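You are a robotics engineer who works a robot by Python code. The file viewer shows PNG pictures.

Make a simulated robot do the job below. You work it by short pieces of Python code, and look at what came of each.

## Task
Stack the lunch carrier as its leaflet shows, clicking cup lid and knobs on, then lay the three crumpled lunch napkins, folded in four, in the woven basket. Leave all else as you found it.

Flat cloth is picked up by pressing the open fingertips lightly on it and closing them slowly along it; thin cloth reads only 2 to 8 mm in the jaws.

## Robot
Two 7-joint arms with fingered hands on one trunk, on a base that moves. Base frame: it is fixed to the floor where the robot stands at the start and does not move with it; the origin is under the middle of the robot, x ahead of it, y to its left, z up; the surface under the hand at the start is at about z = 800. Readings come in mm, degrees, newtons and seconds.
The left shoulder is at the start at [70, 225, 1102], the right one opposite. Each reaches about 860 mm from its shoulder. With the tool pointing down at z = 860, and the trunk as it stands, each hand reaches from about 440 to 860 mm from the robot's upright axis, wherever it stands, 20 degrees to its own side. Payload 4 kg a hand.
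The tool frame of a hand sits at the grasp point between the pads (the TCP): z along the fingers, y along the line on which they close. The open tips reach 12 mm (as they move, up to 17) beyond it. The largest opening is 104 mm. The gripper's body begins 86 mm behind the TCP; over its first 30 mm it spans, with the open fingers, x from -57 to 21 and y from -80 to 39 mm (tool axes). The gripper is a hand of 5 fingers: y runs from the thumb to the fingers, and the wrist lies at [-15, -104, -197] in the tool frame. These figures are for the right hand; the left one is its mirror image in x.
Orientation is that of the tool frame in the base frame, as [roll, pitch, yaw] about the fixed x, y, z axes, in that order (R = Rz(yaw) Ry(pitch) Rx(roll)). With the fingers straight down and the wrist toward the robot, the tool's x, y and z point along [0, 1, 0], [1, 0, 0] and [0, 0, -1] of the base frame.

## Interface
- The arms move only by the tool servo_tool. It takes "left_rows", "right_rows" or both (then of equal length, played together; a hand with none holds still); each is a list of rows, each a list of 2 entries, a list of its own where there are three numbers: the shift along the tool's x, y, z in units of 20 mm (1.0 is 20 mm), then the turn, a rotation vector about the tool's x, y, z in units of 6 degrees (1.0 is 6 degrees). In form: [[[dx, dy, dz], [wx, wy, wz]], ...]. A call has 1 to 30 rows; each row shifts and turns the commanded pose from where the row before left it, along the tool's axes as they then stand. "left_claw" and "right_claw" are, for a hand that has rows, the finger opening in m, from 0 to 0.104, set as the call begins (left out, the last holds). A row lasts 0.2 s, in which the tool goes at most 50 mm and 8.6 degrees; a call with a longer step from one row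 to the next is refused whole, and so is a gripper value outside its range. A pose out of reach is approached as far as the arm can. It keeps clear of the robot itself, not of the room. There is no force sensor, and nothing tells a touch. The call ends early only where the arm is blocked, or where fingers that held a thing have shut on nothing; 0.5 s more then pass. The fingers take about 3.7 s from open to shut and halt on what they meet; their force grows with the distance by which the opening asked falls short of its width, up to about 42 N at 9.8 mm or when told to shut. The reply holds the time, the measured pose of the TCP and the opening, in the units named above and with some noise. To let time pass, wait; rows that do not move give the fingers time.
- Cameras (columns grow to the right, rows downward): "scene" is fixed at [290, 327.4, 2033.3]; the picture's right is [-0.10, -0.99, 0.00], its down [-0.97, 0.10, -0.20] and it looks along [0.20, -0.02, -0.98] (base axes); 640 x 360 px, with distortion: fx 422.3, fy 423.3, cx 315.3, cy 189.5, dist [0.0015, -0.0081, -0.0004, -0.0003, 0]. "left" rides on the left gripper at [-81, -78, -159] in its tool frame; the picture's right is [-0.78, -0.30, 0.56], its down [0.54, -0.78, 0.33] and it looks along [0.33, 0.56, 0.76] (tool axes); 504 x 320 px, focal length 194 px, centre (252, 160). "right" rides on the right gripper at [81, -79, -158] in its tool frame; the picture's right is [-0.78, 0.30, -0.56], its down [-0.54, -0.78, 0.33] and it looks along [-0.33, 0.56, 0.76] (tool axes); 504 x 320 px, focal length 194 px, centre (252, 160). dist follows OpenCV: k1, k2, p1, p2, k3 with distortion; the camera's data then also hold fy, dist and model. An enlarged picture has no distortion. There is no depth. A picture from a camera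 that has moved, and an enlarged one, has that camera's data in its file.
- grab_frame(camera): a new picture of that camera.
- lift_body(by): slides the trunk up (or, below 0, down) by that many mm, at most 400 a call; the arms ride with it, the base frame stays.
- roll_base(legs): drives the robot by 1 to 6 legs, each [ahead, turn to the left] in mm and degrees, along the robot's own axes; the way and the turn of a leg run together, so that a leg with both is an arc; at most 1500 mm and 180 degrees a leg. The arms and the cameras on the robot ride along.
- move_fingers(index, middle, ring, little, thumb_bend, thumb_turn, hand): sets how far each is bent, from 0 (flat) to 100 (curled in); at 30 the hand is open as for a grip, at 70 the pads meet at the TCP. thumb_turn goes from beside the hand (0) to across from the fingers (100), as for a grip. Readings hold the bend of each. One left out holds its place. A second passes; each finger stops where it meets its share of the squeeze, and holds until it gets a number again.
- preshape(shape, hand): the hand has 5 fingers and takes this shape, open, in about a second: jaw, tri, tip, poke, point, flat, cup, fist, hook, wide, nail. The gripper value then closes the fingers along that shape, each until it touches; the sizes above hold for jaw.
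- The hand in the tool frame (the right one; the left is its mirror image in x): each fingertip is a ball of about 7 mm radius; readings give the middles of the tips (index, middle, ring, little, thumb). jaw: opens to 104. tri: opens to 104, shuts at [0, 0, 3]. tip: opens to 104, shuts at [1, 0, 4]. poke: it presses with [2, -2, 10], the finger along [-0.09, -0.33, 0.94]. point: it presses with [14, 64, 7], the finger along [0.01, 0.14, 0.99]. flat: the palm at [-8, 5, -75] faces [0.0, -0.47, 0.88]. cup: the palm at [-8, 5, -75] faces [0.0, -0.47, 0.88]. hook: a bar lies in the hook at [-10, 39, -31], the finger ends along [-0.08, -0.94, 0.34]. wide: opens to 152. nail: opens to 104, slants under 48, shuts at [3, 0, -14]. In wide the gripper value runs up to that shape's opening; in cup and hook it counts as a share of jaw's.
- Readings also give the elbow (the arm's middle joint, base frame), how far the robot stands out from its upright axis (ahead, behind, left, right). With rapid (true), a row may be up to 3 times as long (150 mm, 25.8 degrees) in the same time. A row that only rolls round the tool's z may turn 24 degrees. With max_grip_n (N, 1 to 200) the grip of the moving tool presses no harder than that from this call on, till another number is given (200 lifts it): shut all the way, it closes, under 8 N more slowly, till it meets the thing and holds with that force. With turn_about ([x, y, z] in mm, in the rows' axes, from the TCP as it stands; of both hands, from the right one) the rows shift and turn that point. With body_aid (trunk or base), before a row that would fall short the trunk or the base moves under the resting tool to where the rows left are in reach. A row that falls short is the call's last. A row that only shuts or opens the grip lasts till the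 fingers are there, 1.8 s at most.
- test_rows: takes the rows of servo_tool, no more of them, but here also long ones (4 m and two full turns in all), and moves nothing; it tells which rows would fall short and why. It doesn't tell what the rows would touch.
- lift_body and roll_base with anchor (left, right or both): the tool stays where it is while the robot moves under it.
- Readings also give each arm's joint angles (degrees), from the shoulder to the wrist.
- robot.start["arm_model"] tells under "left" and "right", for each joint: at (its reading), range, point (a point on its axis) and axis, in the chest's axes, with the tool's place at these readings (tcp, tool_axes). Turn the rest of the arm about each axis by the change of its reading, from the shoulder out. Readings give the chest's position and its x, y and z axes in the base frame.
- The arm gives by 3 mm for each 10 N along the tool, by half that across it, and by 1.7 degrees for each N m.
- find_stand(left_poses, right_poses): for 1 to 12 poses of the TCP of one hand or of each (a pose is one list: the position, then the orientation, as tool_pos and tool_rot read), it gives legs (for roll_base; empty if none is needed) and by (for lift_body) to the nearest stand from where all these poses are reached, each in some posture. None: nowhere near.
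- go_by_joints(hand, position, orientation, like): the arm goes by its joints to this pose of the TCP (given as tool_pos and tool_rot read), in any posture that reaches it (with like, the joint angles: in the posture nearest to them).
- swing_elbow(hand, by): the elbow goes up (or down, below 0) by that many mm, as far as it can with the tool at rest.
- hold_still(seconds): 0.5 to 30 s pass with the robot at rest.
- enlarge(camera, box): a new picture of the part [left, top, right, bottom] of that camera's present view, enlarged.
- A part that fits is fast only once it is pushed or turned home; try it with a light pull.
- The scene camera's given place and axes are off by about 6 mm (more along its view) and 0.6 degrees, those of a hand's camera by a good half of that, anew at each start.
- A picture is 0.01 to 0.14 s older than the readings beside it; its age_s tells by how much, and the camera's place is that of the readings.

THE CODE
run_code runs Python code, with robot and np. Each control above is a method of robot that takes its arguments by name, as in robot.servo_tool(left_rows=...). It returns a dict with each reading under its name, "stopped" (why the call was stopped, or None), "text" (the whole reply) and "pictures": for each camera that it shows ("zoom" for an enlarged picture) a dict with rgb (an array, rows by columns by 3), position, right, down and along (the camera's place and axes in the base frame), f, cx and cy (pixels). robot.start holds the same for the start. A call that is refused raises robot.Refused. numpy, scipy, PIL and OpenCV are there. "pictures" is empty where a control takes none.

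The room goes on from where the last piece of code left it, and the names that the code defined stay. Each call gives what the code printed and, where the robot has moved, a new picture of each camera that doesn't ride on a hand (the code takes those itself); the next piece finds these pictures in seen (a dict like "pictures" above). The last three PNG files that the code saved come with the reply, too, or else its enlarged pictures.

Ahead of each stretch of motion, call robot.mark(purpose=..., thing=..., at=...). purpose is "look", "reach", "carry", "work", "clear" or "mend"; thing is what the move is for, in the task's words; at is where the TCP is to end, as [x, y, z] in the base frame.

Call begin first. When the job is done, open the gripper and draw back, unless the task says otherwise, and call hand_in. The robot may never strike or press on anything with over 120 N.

Request:
begin()

```text
The code runs in /workdir/runs/start0.
clock: 0.0
left_tool_pos: [503.7, 246.0, 958.2]
left_tool_rot: [-180.0, 0.0, 90.0]
left_opening: 103.7
left_shape: jaw
left_bend: [30.0, 30.0, 30.0, 30.0, 30.0, 97.0]
left_fingertips: [[-5.8, 58.2, 3.0], [11.7, 58.5, 4.2], [27.0, 59.4, -0.1], [43.2, 56.8, -19.0], [0.3, -58.7, 2.5]]
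left_joint angles: [57.2, 54.8, -39.2, 124.2, 55.0, -97.2, 50.0]
left_elbow: [247.0, 487.0, 1007.0]
right_tool_pos: [532.1, -197.9, 1001.5]
right_tool_rot: [-179.9, 0.0, 90.0]
right_opening: 103.7
right_shape: jaw
right_bend: [30.0, 30.0, 30.0, 30.0, 30.0, 97.0]
right_fingertips: [[5.5, 58.2, 2.2], [-10.6, 58.5, 4.5], [-28.2, 58.7, -0.6], [-43.0, 57.8, -19.3], [0.2, -58.8, 2.3]]
right_joint angles: [77.5, 48.4, -55.8, 116.6, 59.8, -97.6, 56.4]
right_elbow: [299.0, -461.0, 1063.0]
trunk travel left (down, up): [-597.0, 343.0]
robot x, y, heading: [-1.5, 2.7, 0.0]
stands out: [610.0, 270.0, 570.0, 540.0]
chest position: [0.2, -0.0, 1102.0]
chest axes: [[1.0, 0.0, -0.0002], [0.0, 1.0, 0.0], [0.0002, 0.0, 1.0]]
at 0 s; pictures: scene
```

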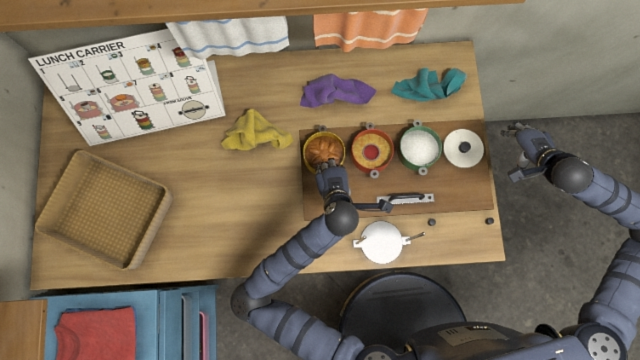

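```python
from PIL import Image
import cv2, os
print(robot.start.keys())
print(robot.start["arm_model"])
def save(p,name,scale=1):
    im=Image.fromarray(p['rgb'])
    if scale!=1: im=im.resize((int(im.width*scale),int(im.height*scale)),Image.LANCZOS)
    im.save(name)
r=robot.enlarge(camera="scene",box=[20,20,240,150])
print(r.keys()); print({k:v for k,v in r['pictures']['zoom'].items() if k!='rgb'}, r['pictures']['zoom']['rgb'].shape)
save(r['pictures']['zoom'],'a.png')
r=robot.enlarge(camera="scene",box=[290,110,510,270])
save(r['pictures']['zoom'],'b.png')
```

```text
dict_keys(['stopped', 'text', 'clock', 'left_tool_pos', 'left_tool_rot', 'left_opening', 'left_shape', 'left_bend', 'left_fingertips', 'left_joint angles', 'left_elbow', 'right_tool_pos', 'right_tool_rot', 'right_opening', 'right_shape', 'right_bend', 'right_fingertips', 'right_joint angles', 'right_elbow', 'trunk travel left (down, up)', 'robot x, y, heading', 'stands out', 'chest position', 'chest axes', 'pictures', 'arm_model'])
{'left': {'at': [57.25, 54.79, -39.16, 124.19, 55.05, -97.19, 50.01], 'range': [[-66.0, 170.0], [-23.0, 147.0], [-147.0, 147.0], [2.0, 144.0], [-164.0, 164.0], [-115.0, 115.0], [-172.0, 172.0]], 'point': [[69.8, 155.0, 0.1], [69.8, 225.0, 0.1], [117.8, 305.9, -30.8], [246.9, 487.3, -95.3], [307.5, 421.3, -48.3], [398.9, 261.1, 53.7], [432.0, 261.0, 9.8]], 'axis': [[0.0, -1.0, 0.0], [0.5409, 0.0, 0.8411], [-0.4849, -0.8171, 0.3118], [0.1914, -0.447, -0.8738], [-0.4334, 0.7603, -0.4838], [-0.6122, -0.6424, -0.4611], [-0.6019, 0.0004, 0.7985]], 'slides': [False, False, False, False, False, False, False], 'tcp': [503.3, 246.0, -143.5], 'tool_axes': [[0.0006, 1.0, -0.0001], [1.0, -0.0006, 0.0002], [0.0002, -0.0001, -1.0]]}, 'right': {'at': [77.5, 48.37, -55.83, 116.61, 59.84, -97.58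, 56.44], 'range': [[-66.0, 170.0], [-23.0, 147.0], [-147.0, 147.0], [2.0, 144.0], [-164.0, 164.0], [-115.0, 115.0], [-172.0, 172.0]], 'point': [[69.8, -155.0, 0.1], [69.8, -225.0, 0.1], [134.0, -299.0, -14.2], [298.4, -460.7, -39.1], [352.0, -387.2, 5.3], [427.4, -213.0, 97.0], [460.5, -213.0, 53.0]], 'axis': [[0.0, -1.0, 0.0], [-0.2163, 0.0, -0.9763], [0.6486, -0.7475, -0.1437], [-0.231, -0.3732, 0.8985], [0.358, 0.8262, 0.4351], [0.6661, -0.5525, 0.501], [0.6013, 0.0005, -0.799]], 'slides': [False, False, False, False, False, False, False], 'tcp': [531.7, -197.9, -100.3], 'tool_axes': [[-0.0006, 1.0, 0.0002], [1.0, 0.0006, -0.0006], [-0.0006, 0.0002, -1.0]]}}
dict_keys(['stopped', 'text', '2.76 times; it has an f, cx and cy of its own', 'pictures'])
{'position': array([ 290. ,  327.4, 2033.3]), 'right': array([-0.1044, -0.9945,  0.    ]), 'down': array([-0.9748,  0.1024, -0.198 ]), 'along': array([ 0.1969, -0.0207, -0.9802]), 'f': 1165.2, 'cx': 831.8, 'cy': 466.9, 'age_s': 0.064} (358, 640, 3)
at 0 s; pictures: a.png, b.png
```

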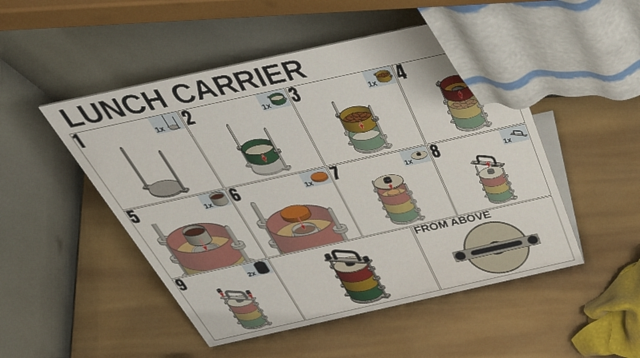

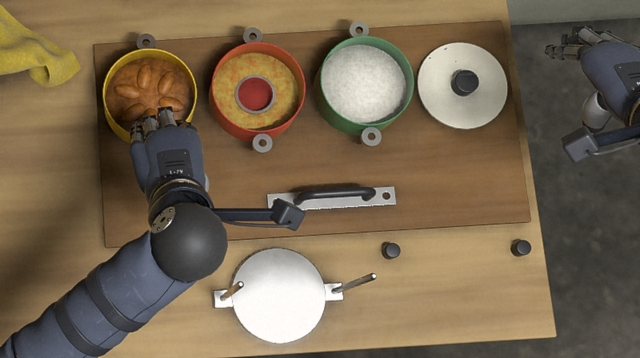

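```python
def zoom(cam,box,name=None,scale=1):
    r=robot.enlarge(camera=cam,box=box)
    p=r['pictures']['zoom']
    if name: save(p,name,scale)
    return p
zoom("scene",[35,45,140,105],'a.png',2)
zoom("scene",[120,35,225,95],'b.png',2)
zoom("scene",[65,85,170,145],'c.png',2)
```

```text
at 0 s; pictures: a.png, b.png, c.png
```

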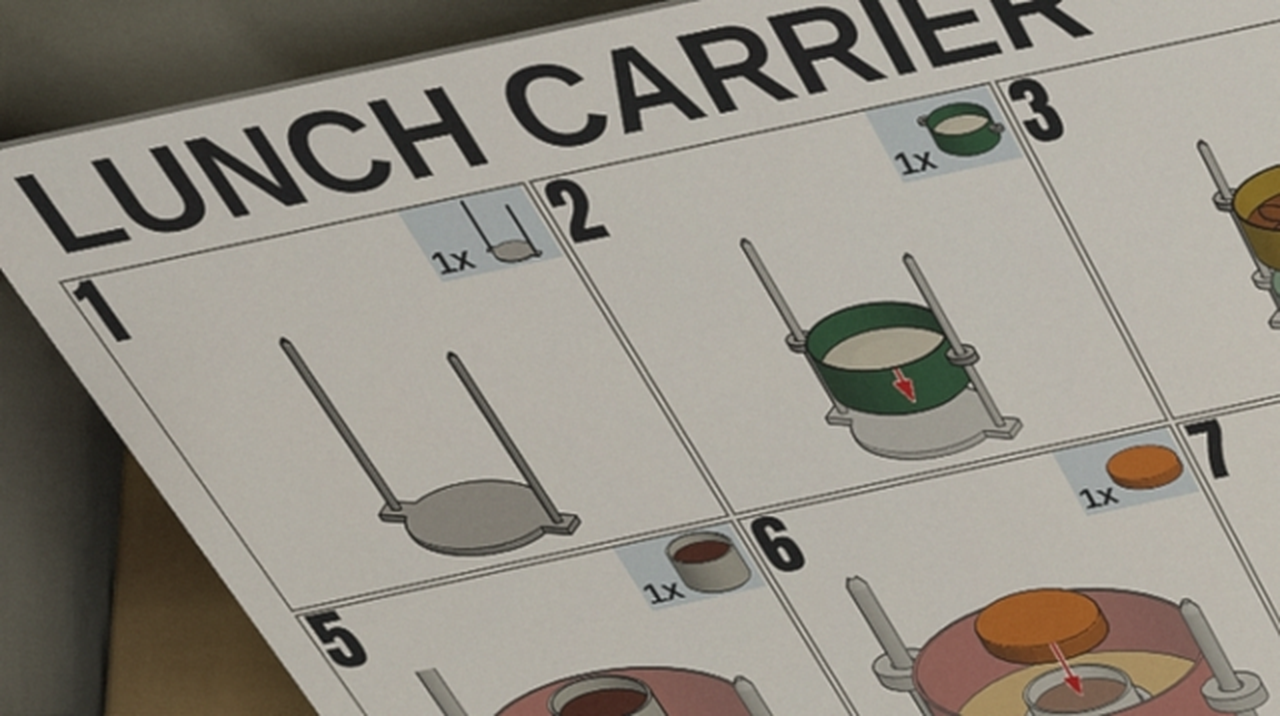

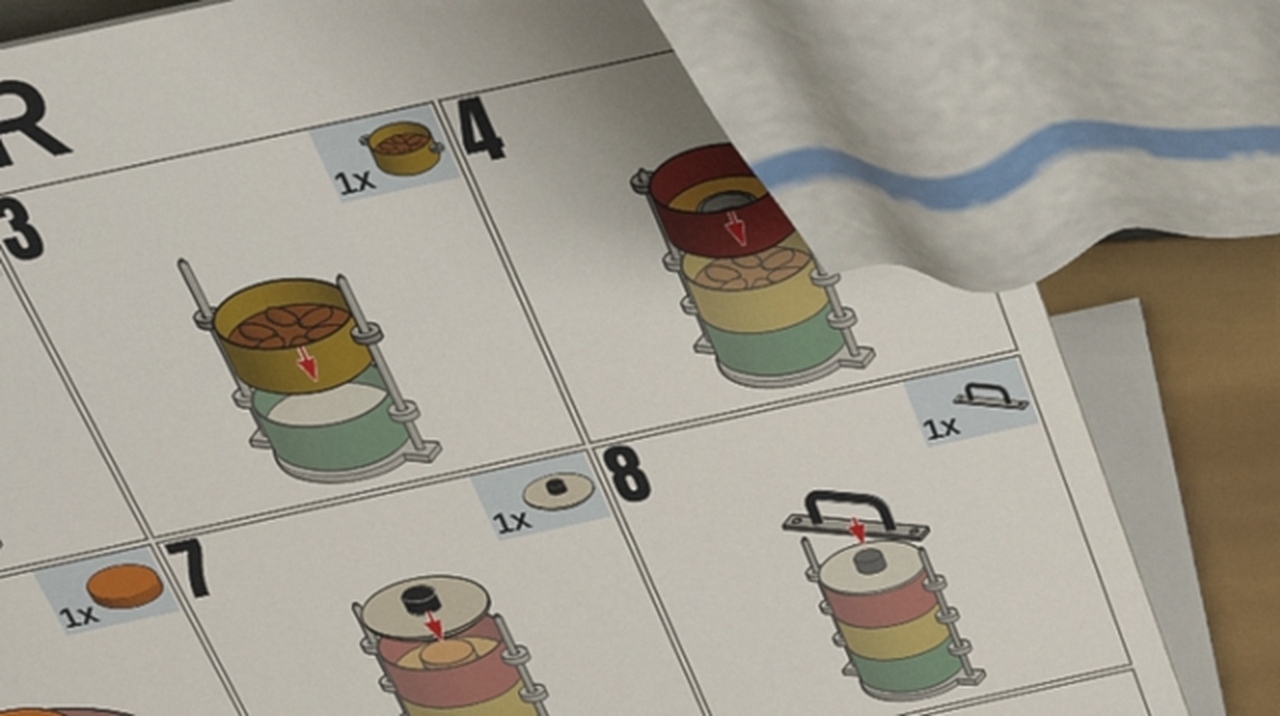

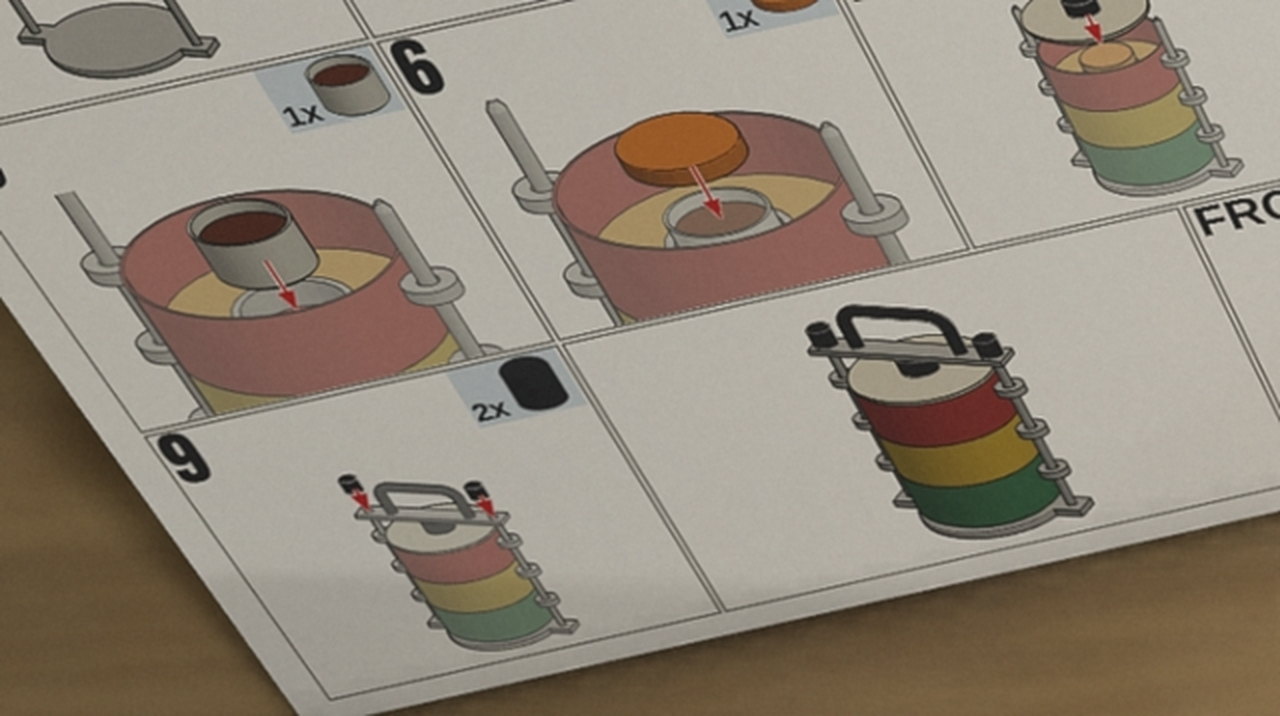

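```python
zoom("scene",[130,70,235,130],'a.png',2)
def grab(cam,name=None,scale=2):
    p=robot.grab_frame(camera=cam)['pictures'][cam]
    if name: save(p,name,scale)
    return p
pl0=grab('left','b.png'); pr0=grab('right','c.png')
print({k:v for k,v in pl0.items() if k!='rgb'})
print({k:v for k,v in pr0.items() if k!='rgb'})
ps0=grab('scene')
print({k:v for k,v in ps0.items() if k!='rgb'})
```

```text
{'position': array([ 425.3,  165. , 1116.5]), 'right': array([-0.2964, -0.7764, -0.5561]), 'down': array([-0.776 ,  0.5352, -0.3337]), 'along': array([ 0.5568,  0.3326, -0.7612]), 'f': 193.7, 'cx': 252.0, 'cy': 160.0, 'age_s': 0.03}
{'position': array([ 453.7, -116. , 1160.3]), 'right': array([ 0.2963, -0.7754,  0.5576]), 'down': array([-0.7767, -0.5354, -0.3318]), 'along': array([ 0.5559, -0.3347, -0.7609]), 'f': 193.7, 'cx': 252.0, 'cy': 160.0, 'age_s': 0.042}
{'position': array([ 290. ,  327.4, 2033.3]), 'right': array([-0.1044, -0.9945,  0.    ]), 'down': array([-0.9748,  0.1024, -0.198 ]), 'along': array([ 0.1969, -0.0207, -0.9802]), 'f': 422.3, 'cx': 315.3, 'cy': 189.5, 'fy': 423.3, 'dist': array([ 0.0015, -0.0081, -0.0004, -0.0003,  0.    ]), 'model': 'radial', 'age_s': 0.064}
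at 0 s; pictures: a.png, b.png, c.png
```

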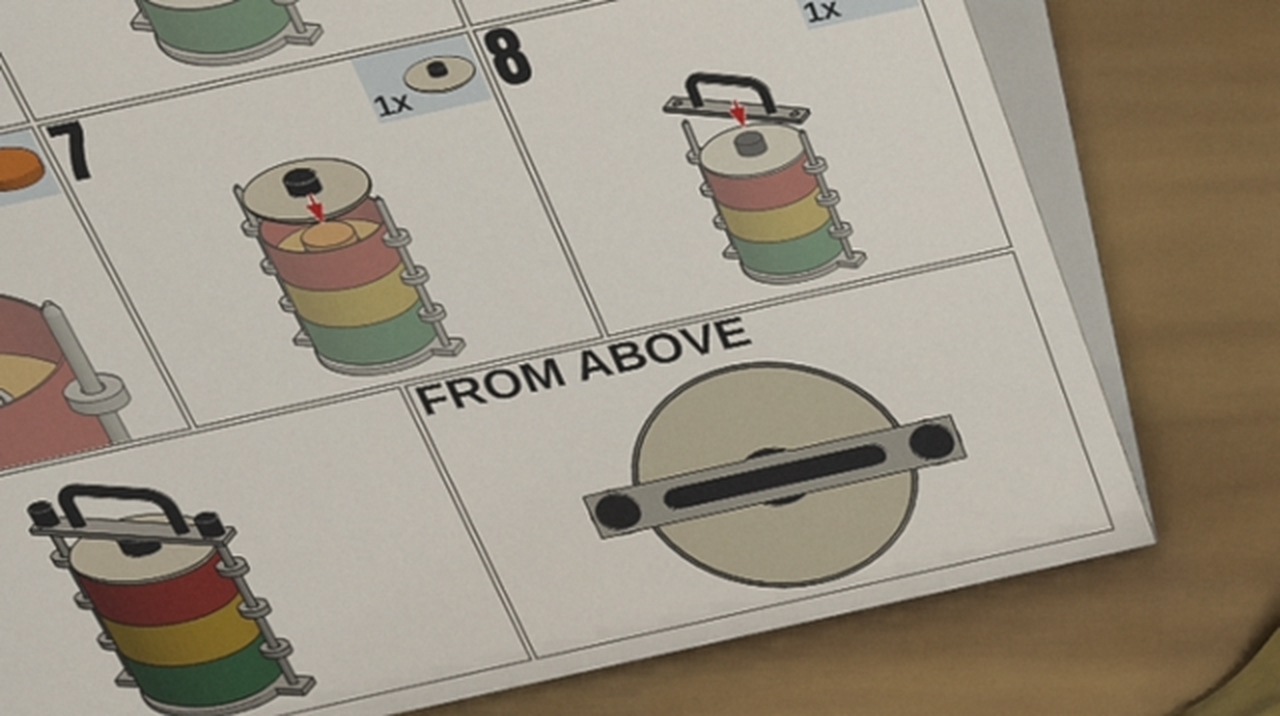

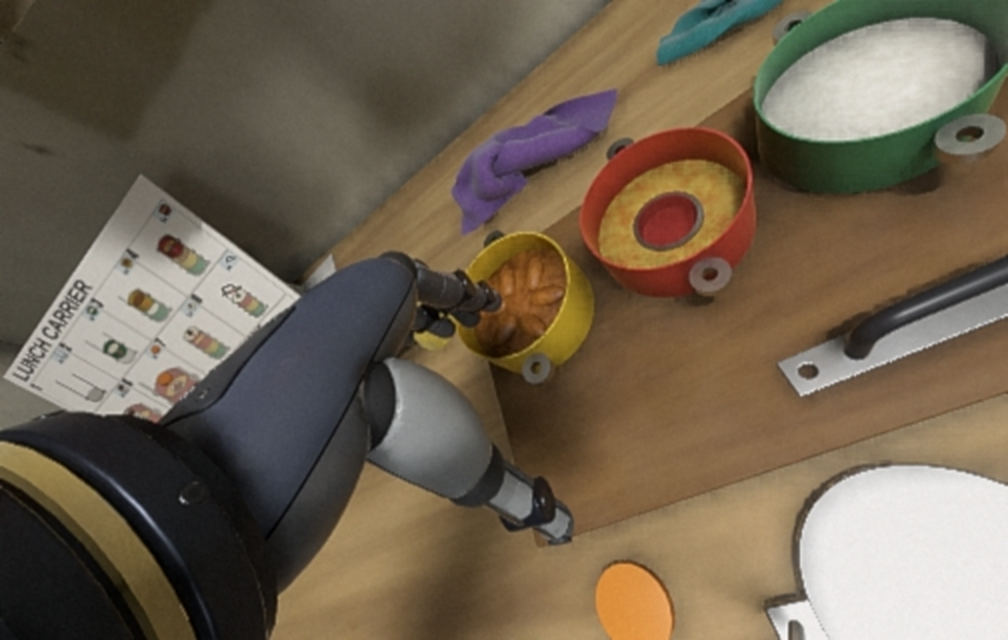

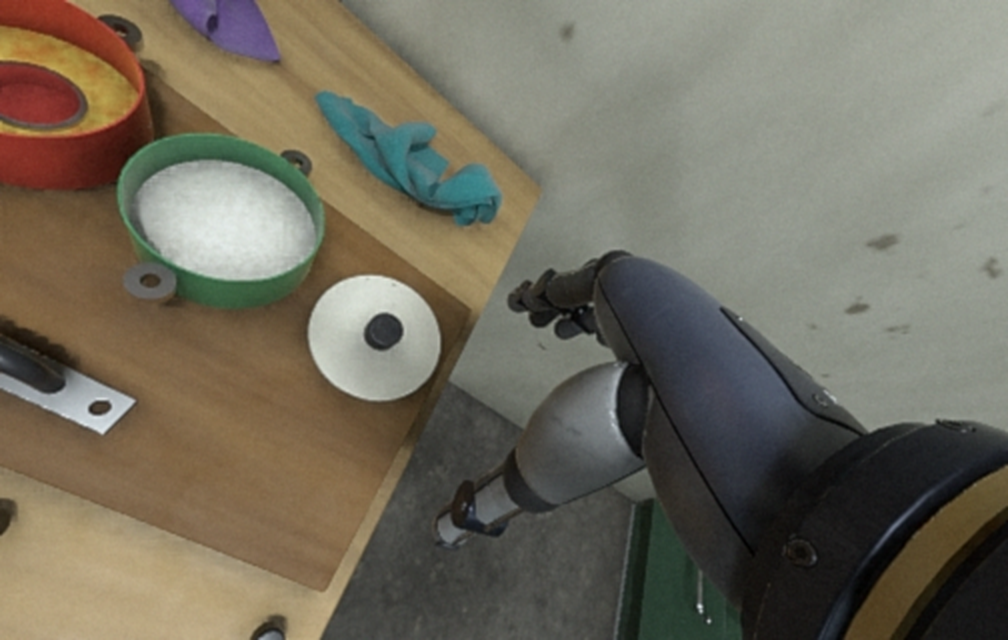

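```python
from scipy.spatial.transform import Rotation as Rot
from scipy.optimize import least_squares
def ray(p,u,v):
    x=(u-p['cx'])/p['f']; y=(v-p['cy'])/p.get('fy',p['f'])
    if 'dist' in p:
        K=np.array([[p['f'],0,p['cx']],[0,p['fy'],p['cy']],[0,0,1]])
        x,y=cv2.undistortPoints(np.array([[[u,v]]],float),K,np.array(p['dist']))[0,0]
    d=np.array(p['along'])+x*np.array(p['right'])+y*np.array(p['down'])
    return np.array(p['position'],float),d/np.linalg.norm(d)
def onz(p,u,v,z):
    o,d=ray(p,u,v); return o+d*(z-o[2])/d[2]
def proj(p,X):
    X=np.atleast_2d(X)-np.array(p['position'])
    z=X@np.array(p['along']); x=X@np.array(p['right'])/z; y=X@np.array(p['down'])/z
    if 'dist' in p:
        k1,k2,p1,p2,k3=p['dist']; r2=x*x+y*y; c=1+k1*r2+k2*r2**2+k3*r2**3
        x,y=x*c+2*p1*x*y+p2*(r2+2*x*x), y*c+p1*(r2+2*y*y)+2*p2*x*y
    return np.c_[p['cx']+p['f']*x,p['cy']+p.get('fy',p['f'])*y]
def tri(*obs):
    A=np.zeros((3,3));b=np.zeros(3);rs=[]
    for p,u,v in obs:
        o,d=ray(p,u,v);M=np.eye(3)-np.outer(d,d);A+=M;b+=M@o;rs.append((o,M))
    X=np.linalg.solve(A,b)
    return X,[round(float(np.linalg.norm(M@(X-o))),2) for o,M in rs]
np.set_printoptions(precision=1,suppress=True)
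zs1=zoom("scene",[295,115,402,175],'a.png',2)
zs2=zoom("scene",[390,115,497,175],'b.png',2)
zs3=zoom("scene",[345,190,475,270],'c.png',2)
for z in (zs1,zs2,zs3): print(z['rgb'].shape,z['f'],z['cx'],z['cy'])
```

```text
(358, 640, 3) 2525.7 121.5 444.7
(358, 640, 3) 2523.7 -446.4 444.5
(358, 640, 3) 1894.9 -105.3 -2.4
at 0 s; pictures: a.png, b.png, c.png
```

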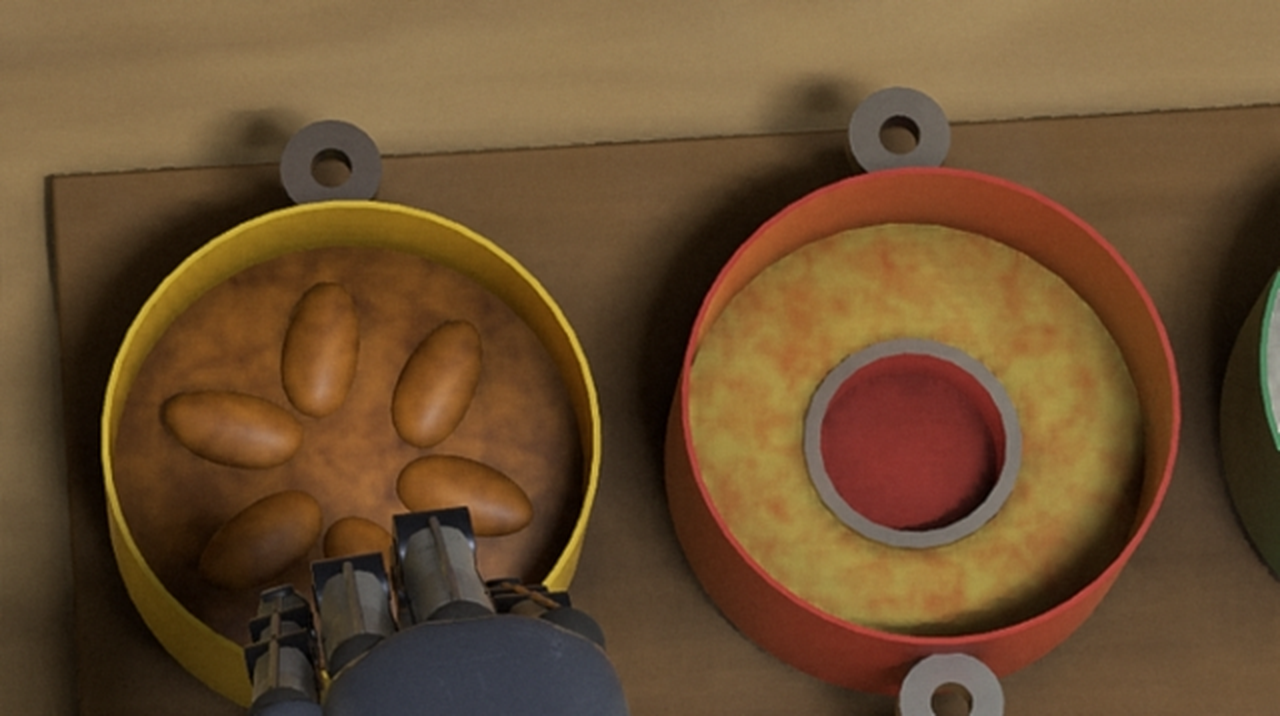

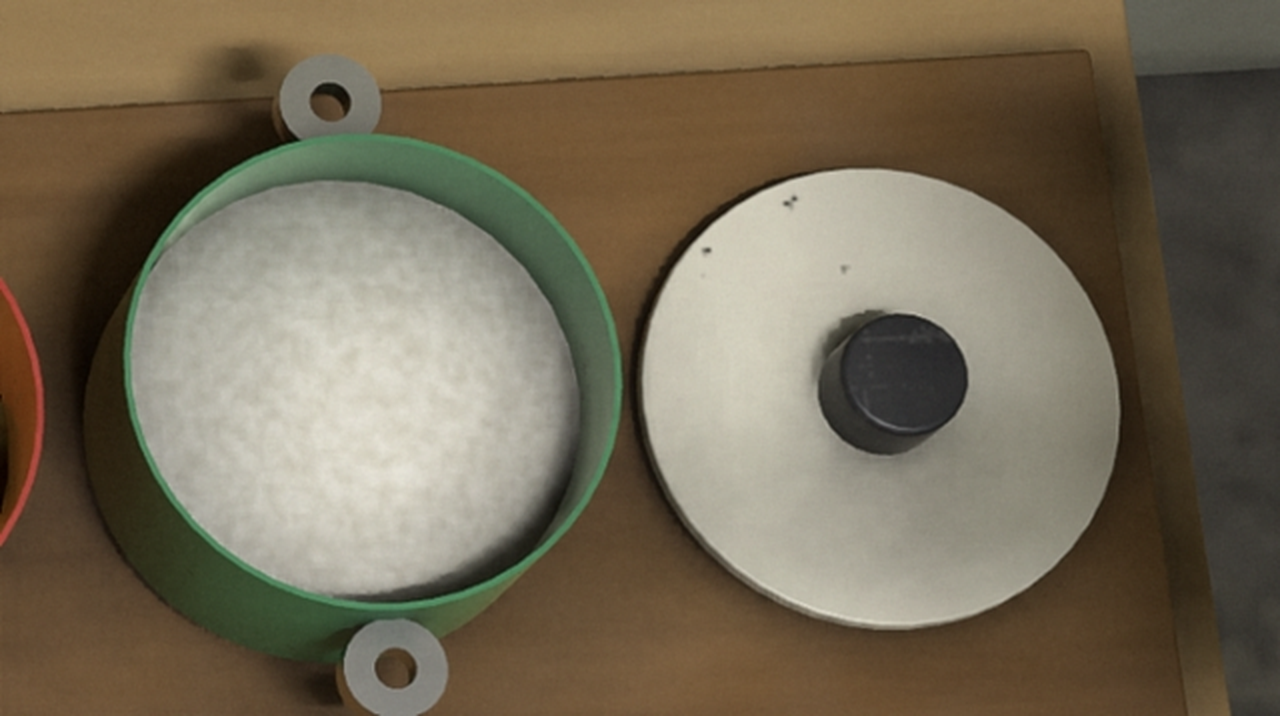

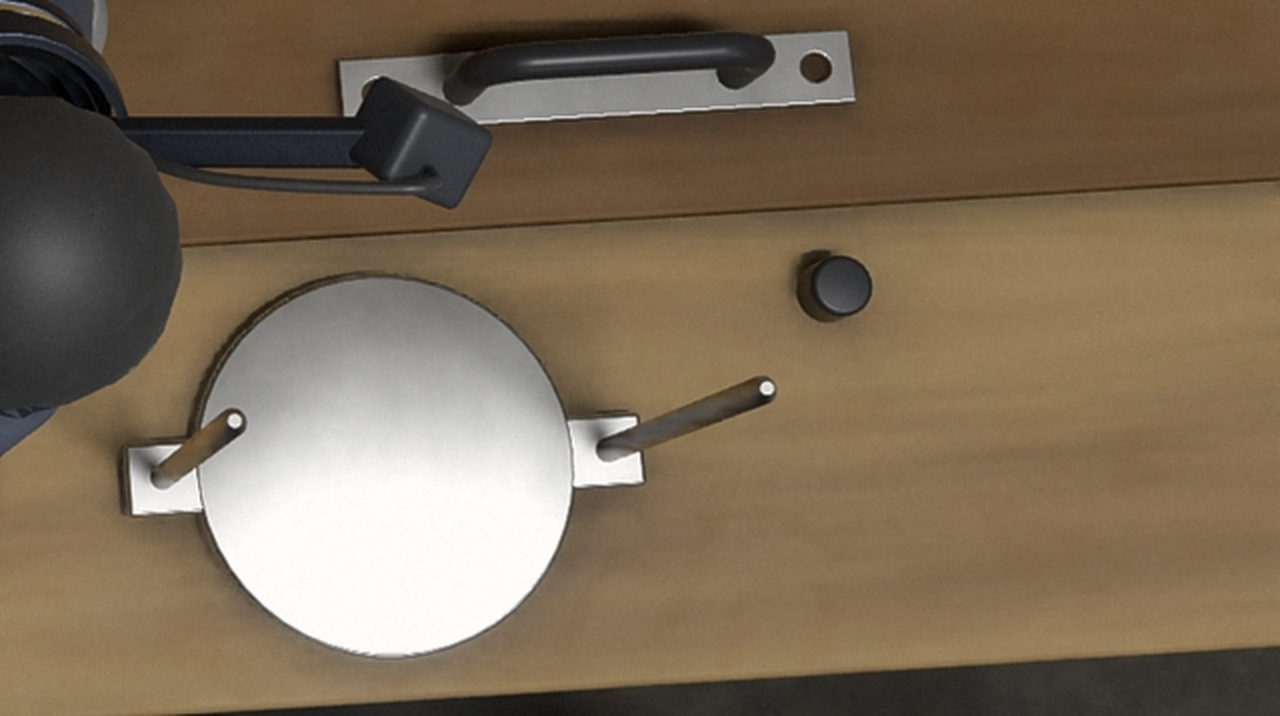

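```python
zl1=zoom("left",[220,50,400,200],'a.png',2)
zl2=zoom("left",[370,0,504,130],'b.png',2)
zl3=zoom("left",[280,160,504,320],'c.png',2)
for z in (zl1,zl2,zl3): print(z['rgb'].shape,z['f'],z['cx'],z['cy'])
```

```text
(320, 504, 3) 413.3 128.3 234.7
(320, 504, 3) 476.8 -116.3 393.8
(320, 504, 3) 387.4 0.0 0.0
at 0 s; pictures: a.png, b.png, c.png
```

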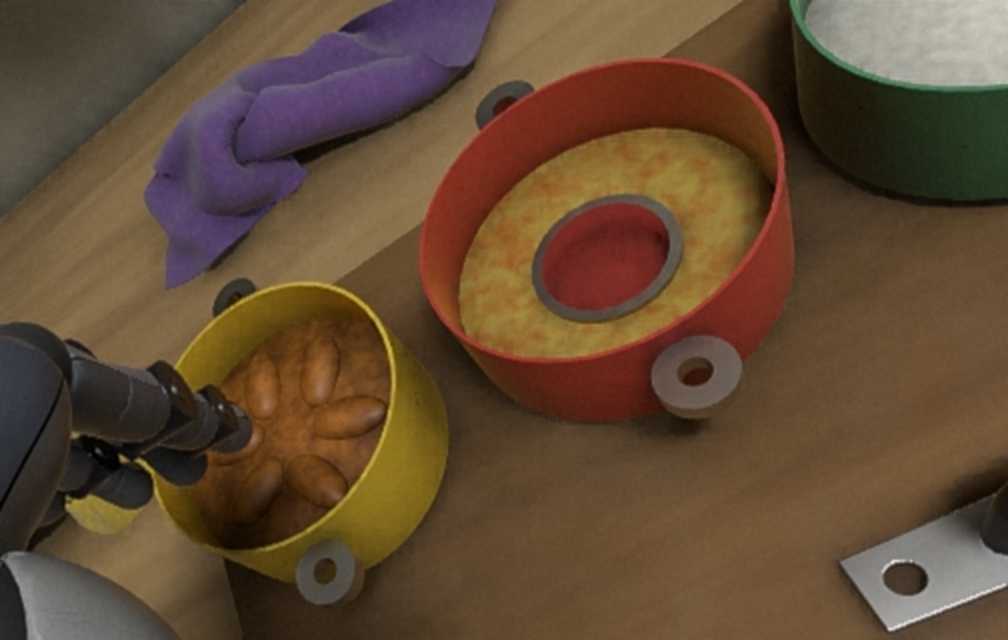

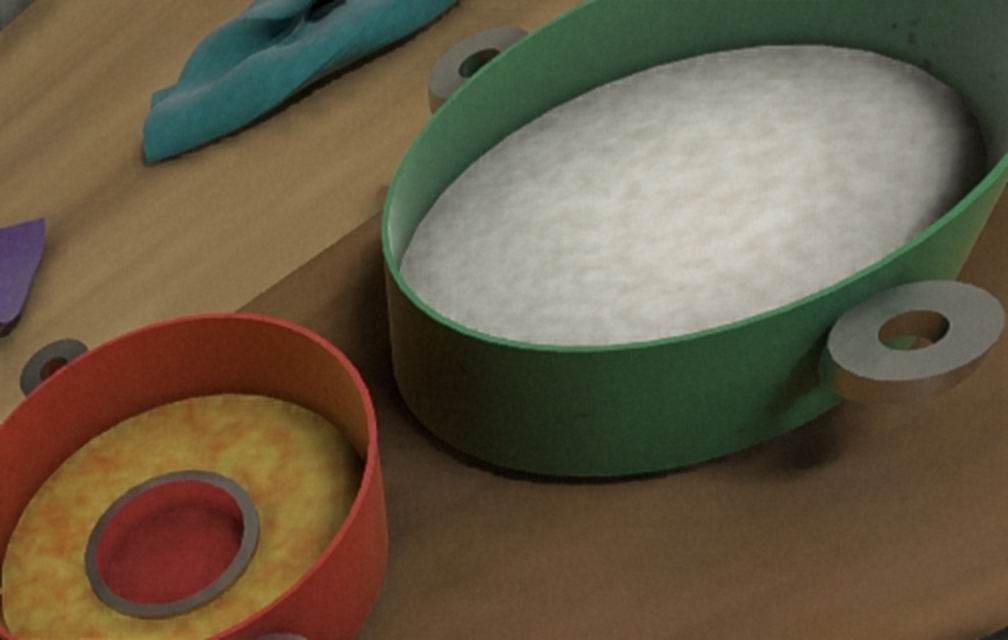

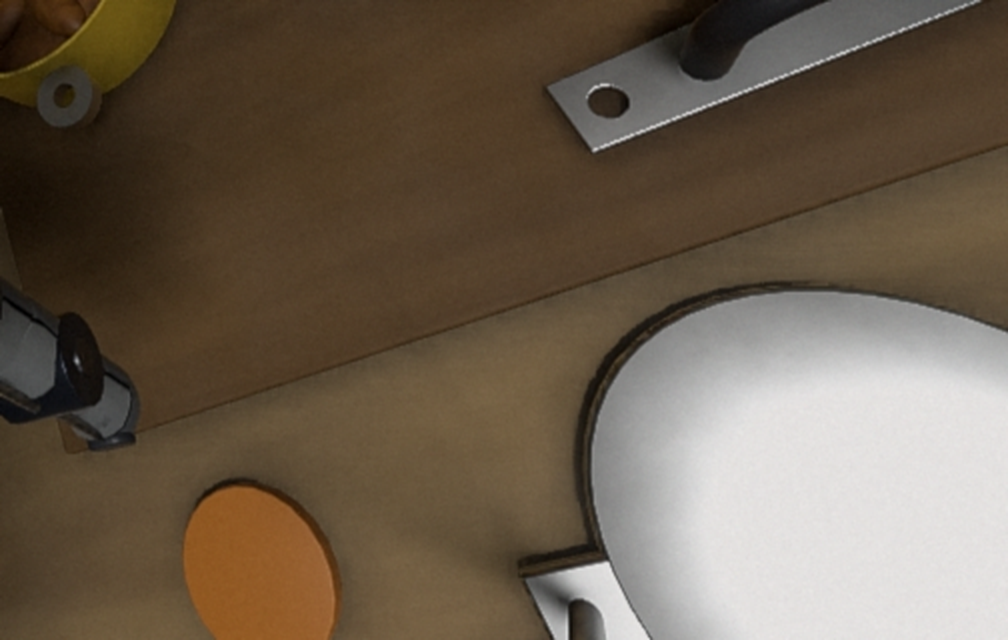

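```python
zr1=zoom("right",[45,55,240,210],'a.png',2)
zr2=zoom("right",[0,150,200,320],'b.png',2)
zs4=zoom("scene",[410,190,517,270],'c.png',2)
for z in (zr1,zr2,zs4): print(z['rgb'].shape,z['f'],z['cx'],z['cy'])
```

```text
(320, 504, 3) 399.9 478.1 216.8
(320, 504, 3) 364.6 474.4 18.8
(358, 640, 3) 1894.9 -345.5 -2.4
at 0 s; pictures: a.png, b.png, c.png
```

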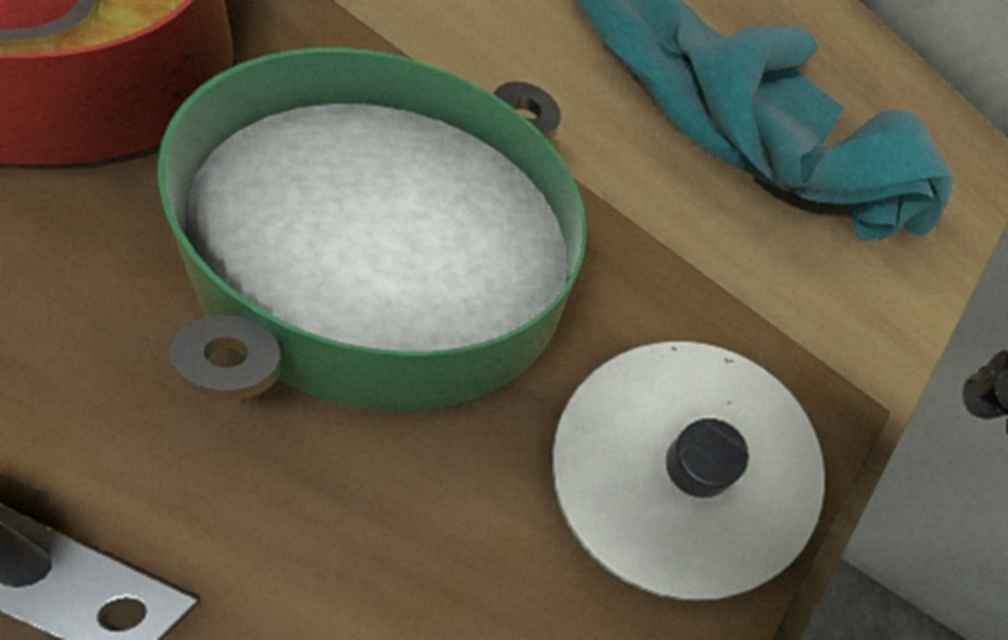

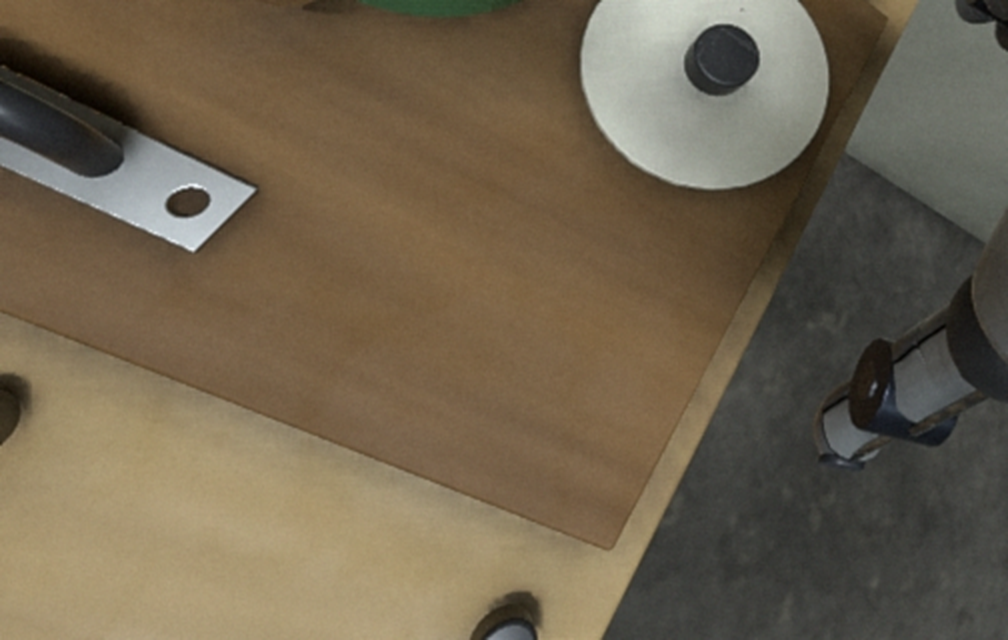

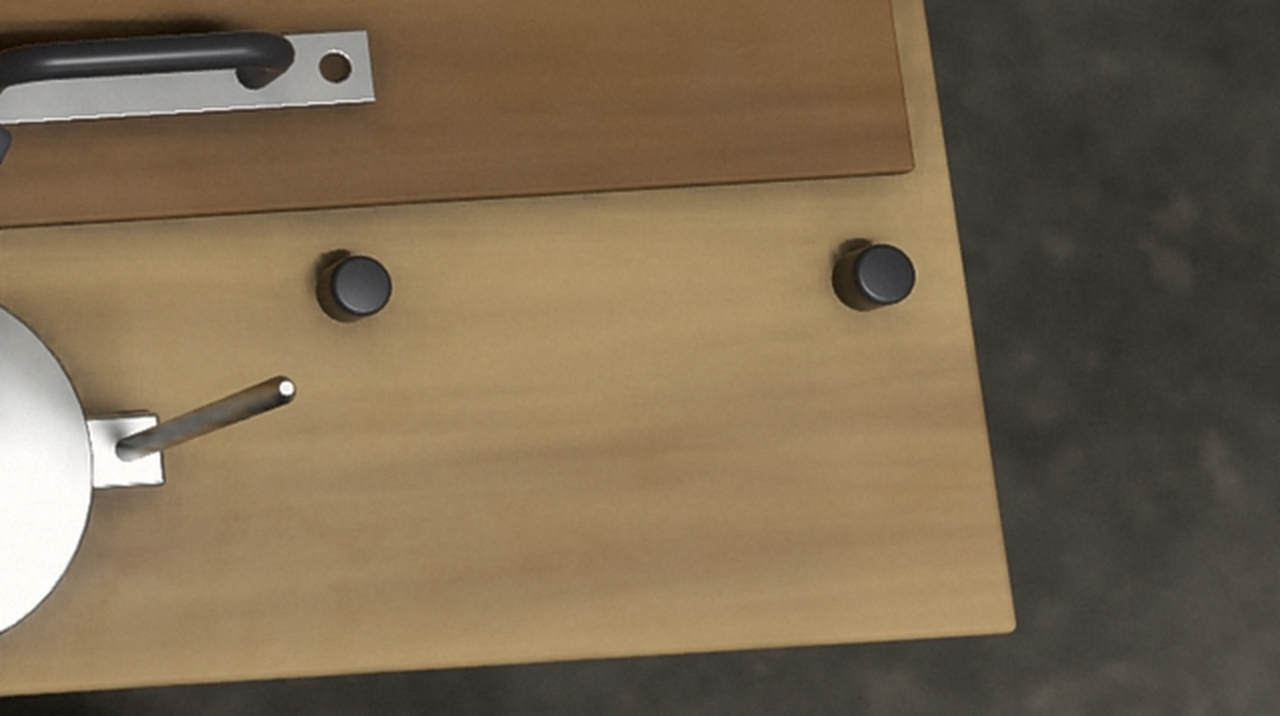

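```python
def o2(p,U,V): return (p,U/2,V/2)
pts={
'green_near':[o2(zs2,395.5,668),o2(zl2,913,330),o2(zr1,225.5,351)],
'green_far':[o2(zs2,330,102),o2(zr1,526,109)],
'red_near':[o2(zs1,951,702),o2(zl1,696,372)],
'red_far':[o2(zs1,899,134),o2(zl1,507,108)],
'well':[o2(zs1,913,442),o2(zl1,607,258)],
'lidknob':[o2(zs2,904,374),o2(zr1,713,452)],
'barholeR':[o2(zs3,815.5,66),o2(zr1,122,613),o2(zr2,188,201)],
'barcornerRfar':[o2(zs3,848,31),o2(zr2,258,188)],
'barcornerRnear':[o2(zs3,856,100),o2(zr2,196,251)],
'barcornerLfar':[o2(zs3,339,61),o2(zl3,547,88)],
'matRnear':[o2(zs4,914,171),o2(zr2,611,549)],
'matRfar':[o2(zs2,1089,50),o2(zr1,889,411)],
'tabLfar':[o2(zs3,128,447),o2(zl3,524,577)],
'spot':[o2(zs2,790,202),o2(zr1,727,360)],
}
for k,v in pts.items(): print(k,*tri(*v))
print('rodL base',onz(*o2(zs3,161,479),806),'rodR base',onz(*o2(zs3,607,451),806))
for z in (980,990,1000,1010):print(z,'tips',onz(*o2(zs3,234.5,421),z),onz(*o2(zs3,767,388),z))
print('lid',onz(*o2(zl3,261,575),812))
```

```text
green_near [545.  -10.7 855.8] [3.04, 1.91, 1.29]
green_far [691.3 -17.  852.8] [1.23, 1.23]
red_near [557.4 126.6 842.5] [0.18, 0.18]
red_far [700.1 120.  849.1] [1.6, 1.6]
well [629.4 122.7 820.7] [1.01, 1.01]
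lidknob [ 615.2 -156.6  824.7] [1.33, 1.33]
barholeR [473.  -29.6 815.8] [3.21, 1.62, 1.59]
barcornerRfar [484.8 -42.  814.7] [1.87, 1.87]
barcornerRnear [461.4 -41.  815.3] [2.32, 2.32]
barcornerLfar [499.7 120.1 778. ] [1.12, 1.12]
matRnear [ 420.7 -209.5  821.5] [1.74, 1.74]
matRfar [ 704.9 -231.4  797.4] [0.19, 0.19]
tabLfar [376.9 209.5 815.3] [0.38, 0.38]
spot [ 667.2 -141.4  811.3] [0.88, 0.88]
rodL base [365.9 199.1 806. ] rodR base [359.8  54.9 806. ]
980 tips [368.9 195.  980. ] [362.6  46.8 980. ]
990 tips [368.2 196.3 990. ] [361.9  49.4 990. ]
1000 tips [ 367.4  197.5 1000. ] [ 361.2   52.1 1000. ]
1010 tips [ 366.7  198.8 1010. ] [ 360.5   54.8 1010. ]
lid [395.  284.2 812. ]
at 0 s; pictures: none, as the robot has not moved
```

```python
L=[[618,-14,845,180,0,20],[618,-14,1030,180,0,20],[363,127,1030,180,0,110],[363,127,845,180,0,110],[640,262,845,180,0,25],[395,284,805,180,0,90],[363,127,1060,180,0,90]]
for poses in ([L[0]],[L[2]],[L[3]],[L[5]],L):
    try:
        r=robot.find_stand(left_poses=poses); print(r['text'])
    except Exception as e: print('ERR',e)
Rr=[[615,-157,820,180,0,90],[478,42,840,180,0,90],[395,-20,812,180,0,90],[380,-190,812,180,0,90],[363,127,1060,180,0,90],[363,199,1020,180,0,120]]
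print(robot.find_stand(right_poses=Rr)['text'])
print(robot.find_stand(left_poses=L,right_poses=Rr)['text'])
```

```text
legs: [[0.0, -15.0]]
by: 0.0
legs: []
by: 0.0
legs: []
by: 100.0
legs: []
by: 0.0
legs: [[0.0, 63.4], [167.7, 0.0], [0.0, -63.4]]
by: 100.0
legs: []
by: 100.0
legs: [[0.0, -90.0], [-150.0, 0.0], [0.0, 75.0]]
by: 100.0
at 0 s; pictures: scene
```

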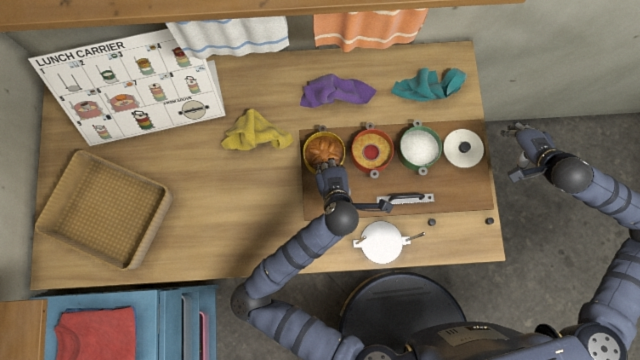

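```python
AM=robot.start['arm_model']
def fk(hand,q):
    m=AM[hand]; R=np.eye(3); t=np.zeros(3); P=[]
    for i in range(7):
        p=np.array(m['point'][i]); a=np.array(m['axis'][i]); a=a/np.linalg.norm(a)
        P.append(R@p+t)
        Ri=Rot.from_rotvec(a*np.radians(q[i]-m['at'][i])).as_matrix()
        t=R@(p-Ri@p)+t; R=R@Ri
    return R@np.array(m['tcp'])+t, R@np.array(m['tool_axes']).T, np.array(P)
def RPY(r): return Rot.from_euler('xyz',r,degrees=True).as_matrix()
def Rdown(yaw): return RPY([180,0,yaw])
SH={'left':np.array([69.8,225,0.1]),'right':np.array([69.8,-225,0.1])}
def ik_all(hand,pos,R,chest=(0,0,1102),head=0,n=14,seed=0):
    Rc=Rot.from_euler('z',head,degrees=True).as_matrix()
    p=Rc.T@(np.array(pos,float)-np.array(chest)); Rl=Rc.T@R
    rg=np.array(AM[hand]['range']); out=[]
    rs=np.random.RandomState(seed)
    for k in range(n):
        q0=np.array(AM[hand]['at']) if k==0 else np.clip(np.array(AM[hand]['at'])+rs.randn(7)*35,rg[:,0]+1,rg[:,1]-1)
        def f(q):
            a,b,_=fk(hand,q)
            m=(q-rg.mean(1))/((rg[:,1]-rg[:,0])/2)
            return np.r_[(a-p),Rot.from_matrix(b.T@Rl).as_rotvec()*300,2*m**5]
        s=least_squares(f,q0,bounds=(rg[:,0],rg[:,1]),max_nfev=60)
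        e=np.linalg.norm(s.fun[:6]); mg=np.min(np.minimum(s.x-rg[:,0],rg[:,1]-s.x))
        P=fk(hand,s.x)[2]@Rc.T+np.array(chest)
        out.append((round(e,1),round(mg,1),s.x,P[3],P[5]))
    out.sort(key=lambda o:(o[0]>1,o[0] if o[0]>1 else -o[1]))
    return out
import time
t=time.time()
for cz in (1102,1202,1302):
    print('chest',cz)
    for hand,pos,yaw in [('left',[618,-14,845],20),('left',[640,262,845],25),('left',[629,123,845],15),('left',[363,127,845],110),('left',[363,127,845],75),('left',[363,127,1030],90),
      ('right',[618,-14,845],160),('right',[640,262,845],160),('right',[629,123,845],165),('right',[363,127,845],70),('right',[363,127,845],90),('right',[363,127,1030],75)]:
        o=ik_all(hand,pos,Rdown(yaw),(0,0,cz),n=2)[0]
        print(hand,pos,yaw,*o)
print(time.time()-t)
```

```text
chest 1102
left [618, -14, 845] 20 0.0 41.0 [ 73.3  18.  -72.1  70.1  85.2 -61.7 -24.3] [ 377.9  308.6 1016.4] [ 596.3   89.2 1042.2]
left [640, 262, 845] 25 0.0 44.5 [ 69.1  43.3 -62.2  65.4  98.8 -70.5 -51. ] [ 308.8  438.3 1020.7] [ 609.4  362.9 1042.2]
left [629, 123, 845] 15 0.0 46.4 [ 71.4  31.6 -67.2  69.1  96.1 -68.6 -45.2] [ 348.  382. 1017.] [ 616.4  227.7 1042.2]
left [363, 127, 845] 110 3.6 0.0 [ 103.2   29.8 -118.1  144.    53.6  -95.1  137.4] [ 359.4  373.4 1160.3] [ 263.4  102.8 1041.9]
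left [363, 127, 845] 75 20.9 0.0 [ 68.8  51.8 -84.1 144.   39.6 -85.2  76. ] [ 275.3  472.1 1024.7] [ 289.6  162.2 1041. ]
left [363, 127, 1030] 90 0.1 0.9 [131.1  46.6 -97.7 143.1  87.9 -84.9  96.4] [ 253.4  450.9 1258.7] [ 258.7  142.  1227.3]
right [618, -14, 845] 160 0.0 44.7 [ 72.6  21.7 -71.   72.2  86.3 -62.6 -26.2] [ 371.1 -329.3 1014.3] [ 596.4 -117.3 1042.3]
right [640, 262, 845] 160 31.5 0.0 [ 83.2 -23.  -90.1  23.6 102.3 -48.6 -29.8] [ 363.7  -77.6 1066.8] [ 589.4  134.1 1039.7]
right [629, 123, 845] 165 0.0 21.9 [ 79.4  -1.1 -79.9  47.9  94.1 -58.  -32.4] [ 394.5 -199.  1044.9] [ 616.5   18.2 1042.3]
right [363, 127, 845] 70 0.0 7.3 [  99.9  -15.7 -106.4  104.6   70.9  -97.8  140.8] [ 378.7 -117.3 1150.3] [ 259.7  148.6 1042.2]
right [363, 127, 845] 90 0.0 13.5 [  97.9   -9.5 -105.7  112.1   59.7  -91.9  125.1] [ 389.9 -151.6 1141.1] [ 258.6  112.  1042.2]
right [363, 127, 1030] 75 0.0 13.6 [134.6  -9.4 -97.6 103.3  99.6 -87.7 123.2] [ 301.1 -151.6 1326.7] [ 258.2  139.5 1227.2]
chest 1202
left [618, -14, 845] 20 0.0 37.9 [ 63.   14.9 -70.4  63.   80.2 -55.6 -32.1] [ 361.4  291.5 1061.3] [ 596.3   89.2 1042.2]
left [640, 262, 845] 25 0.0 48.5 [ 57.   37.6 -54.   57.9  92.3 -66.5 -59.6] [ 303.7  413.5 1064.2] [ 609.4  362.9 1042.2]
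left [629, 123, 845] 15 0.0 50.2 [ 60.   27.2 -61.8  61.9  89.6 -64.3 -53.6] [ 335.9  359.9 1059.7] [ 616.4  227.7 1042.2]
left [363, 127, 845] 110 0.0 7.6 [  76.1   33.6 -116.2  136.4   28.5 -100.7  130.3] [ 344.1  392.6 1125.2] [ 259.9  105.4 1042.3]
left [363, 127, 845] 75 0.0 4.4 [ 44.5  52.8 -83.2 139.6  14.6 -78.7  73. ] [ 222.3  475.9 1050.2] [ 266.1  168.5 1042.2]
left [363, 127, 1030] 90 23.5 0.0 [ 112.2   42.6 -103.6  144.    67.   -85.8  103.3] [ 308.7  433.9 1294.7] [ 284.3  130.2 1234.3]
right [618, -14, 845] 160 0.0 42.0 [ 63.4  19.  -71.5  65.2  83.1 -55.2 -33.8] [ 357.3 -314.2 1065.2] [ 596.4 -117.3 1042.2]
right [640, 262, 845] 160 44.8 0.0 [ 72.8 -23.  -90.1  21.6  97.8 -40.8 -34.3] [ 352.5  -77.6 1114.3] [ 576.9  125.7 1044.7]
right [629, 123, 845] 165 0.0 17.7 [ 70.7  -5.3 -81.2  37.3  94.4 -51.2 -42.7] [ 379.3 -174.8 1097.1] [ 616.5   18.2 1042.3]
right [363, 127, 845] 70 0.0 8.8 [  77.9  -14.2 -110.7   98.5   50.4 -102.2  137.5] [ 376.7 -125.8 1129.1] [ 259.7  148.6 1042.2]
right [363, 127, 845] 90 0.0 15.6 [  75.4   -7.4 -109.3  105.9   38.6  -96.1  119.6] [ 382.5 -163.8 1113.8] [ 258.6  112.  1042.2]
right [363, 127, 1030] 75 0.0 9.9 [ 118.   -13.1 -101.9  107.5   84.2  -90.5  133.8] [ 351.7 -131.3 1347.3] [ 258.2  139.5 1227.2]
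chest 1302
left [618, -14, 845] 20 0.0 31.6 [ 56.5   8.6 -71.7  47.1  83.8 -47.2 -46.1] [ 347.8  255.7 1125.9] [ 596.3   89.2 1042.2]
left [640, 262, 845] 25 0.0 38.3 [ 54.7  30.3 -60.8  40.3 100.5 -58.1 -74.9] [ 315.   376.5 1140.3] [ 609.4  362.9 1042.2]
left [629, 123, 845] 15 0.0 43.5 [ 55.4  20.5 -64.9  45.7  94.1 -56.6 -67.8] [ 334.2  323.5 1129.8] [ 616.4  227.7 1042.2]
left [363, 127, 845] 110 0.0 21.5 [  2.   27.7 -51.8 122.5 -17.5 -91.7  74.3] [  92.7  364.3 1003.2] [ 259.8  105.4 1042.2]
left [363, 127, 845] 75 0.0 18.8 [ 11.1  44.9 -60.  125.2   0.7 -66.9  56.8] [ 127.2  445.6 1062.7] [ 266.1  168.5 1042.2]
left [363, 127, 1030] 90 15.2 0.0 [  86.8   42.9 -107.5  144.    38.   -90.3  105.8] [ 323.8  435.6 1282.1] [ 274.4  134.3 1225.2]
right [618, -14, 845] 160 0.0 35.3 [ 55.2  12.3 -69.2  50.   83.4 -48.8 -47.6] [ 342.  -276.9 1121.6] [ 596.4 -117.3 1042.2]
right [640, 262, 845] 160 70.5 0.0 [ 63.1 -23.  -90.1  18.2  96.  -32.5 -40.8] [ 333.8  -77.6 1168.1] [ 553.6  111.5 1056.6]
right [629, 123, 845] 165 9.4 4.7 [ 63.5 -18.3 -77.8   7.7 102.8 -46.2 -67.8] [ 346.7 -102.7 1168.9] [ 606.2   14.8 1045. ]
right [363, 127, 845] 70 0.0 12.1 [  51.5   -9.5 -105.    86.7   21.4 -102.9  122.7] [ 318.7 -151.4 1097.2] [ 259.7  148.6 1042.2]
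right [363, 127, 845] 90 0.0 20.9 [ 25.   -2.1 -79.3  94.1 -12.3 -93.9  78.2] [ 212.  -193.  1005.3] [ 258.6  112.  1042.2]
right [363, 127, 1030] 75 0.0 8.7 [  96.3  -14.3 -107.1  106.1   65.1  -97.4  137.1] [ 383.8 -125.2 1330.7] [ 258.2  139.5 1227.2]
4.29270339012146
at 0 s; pictures: none, as the robot has not moved
```

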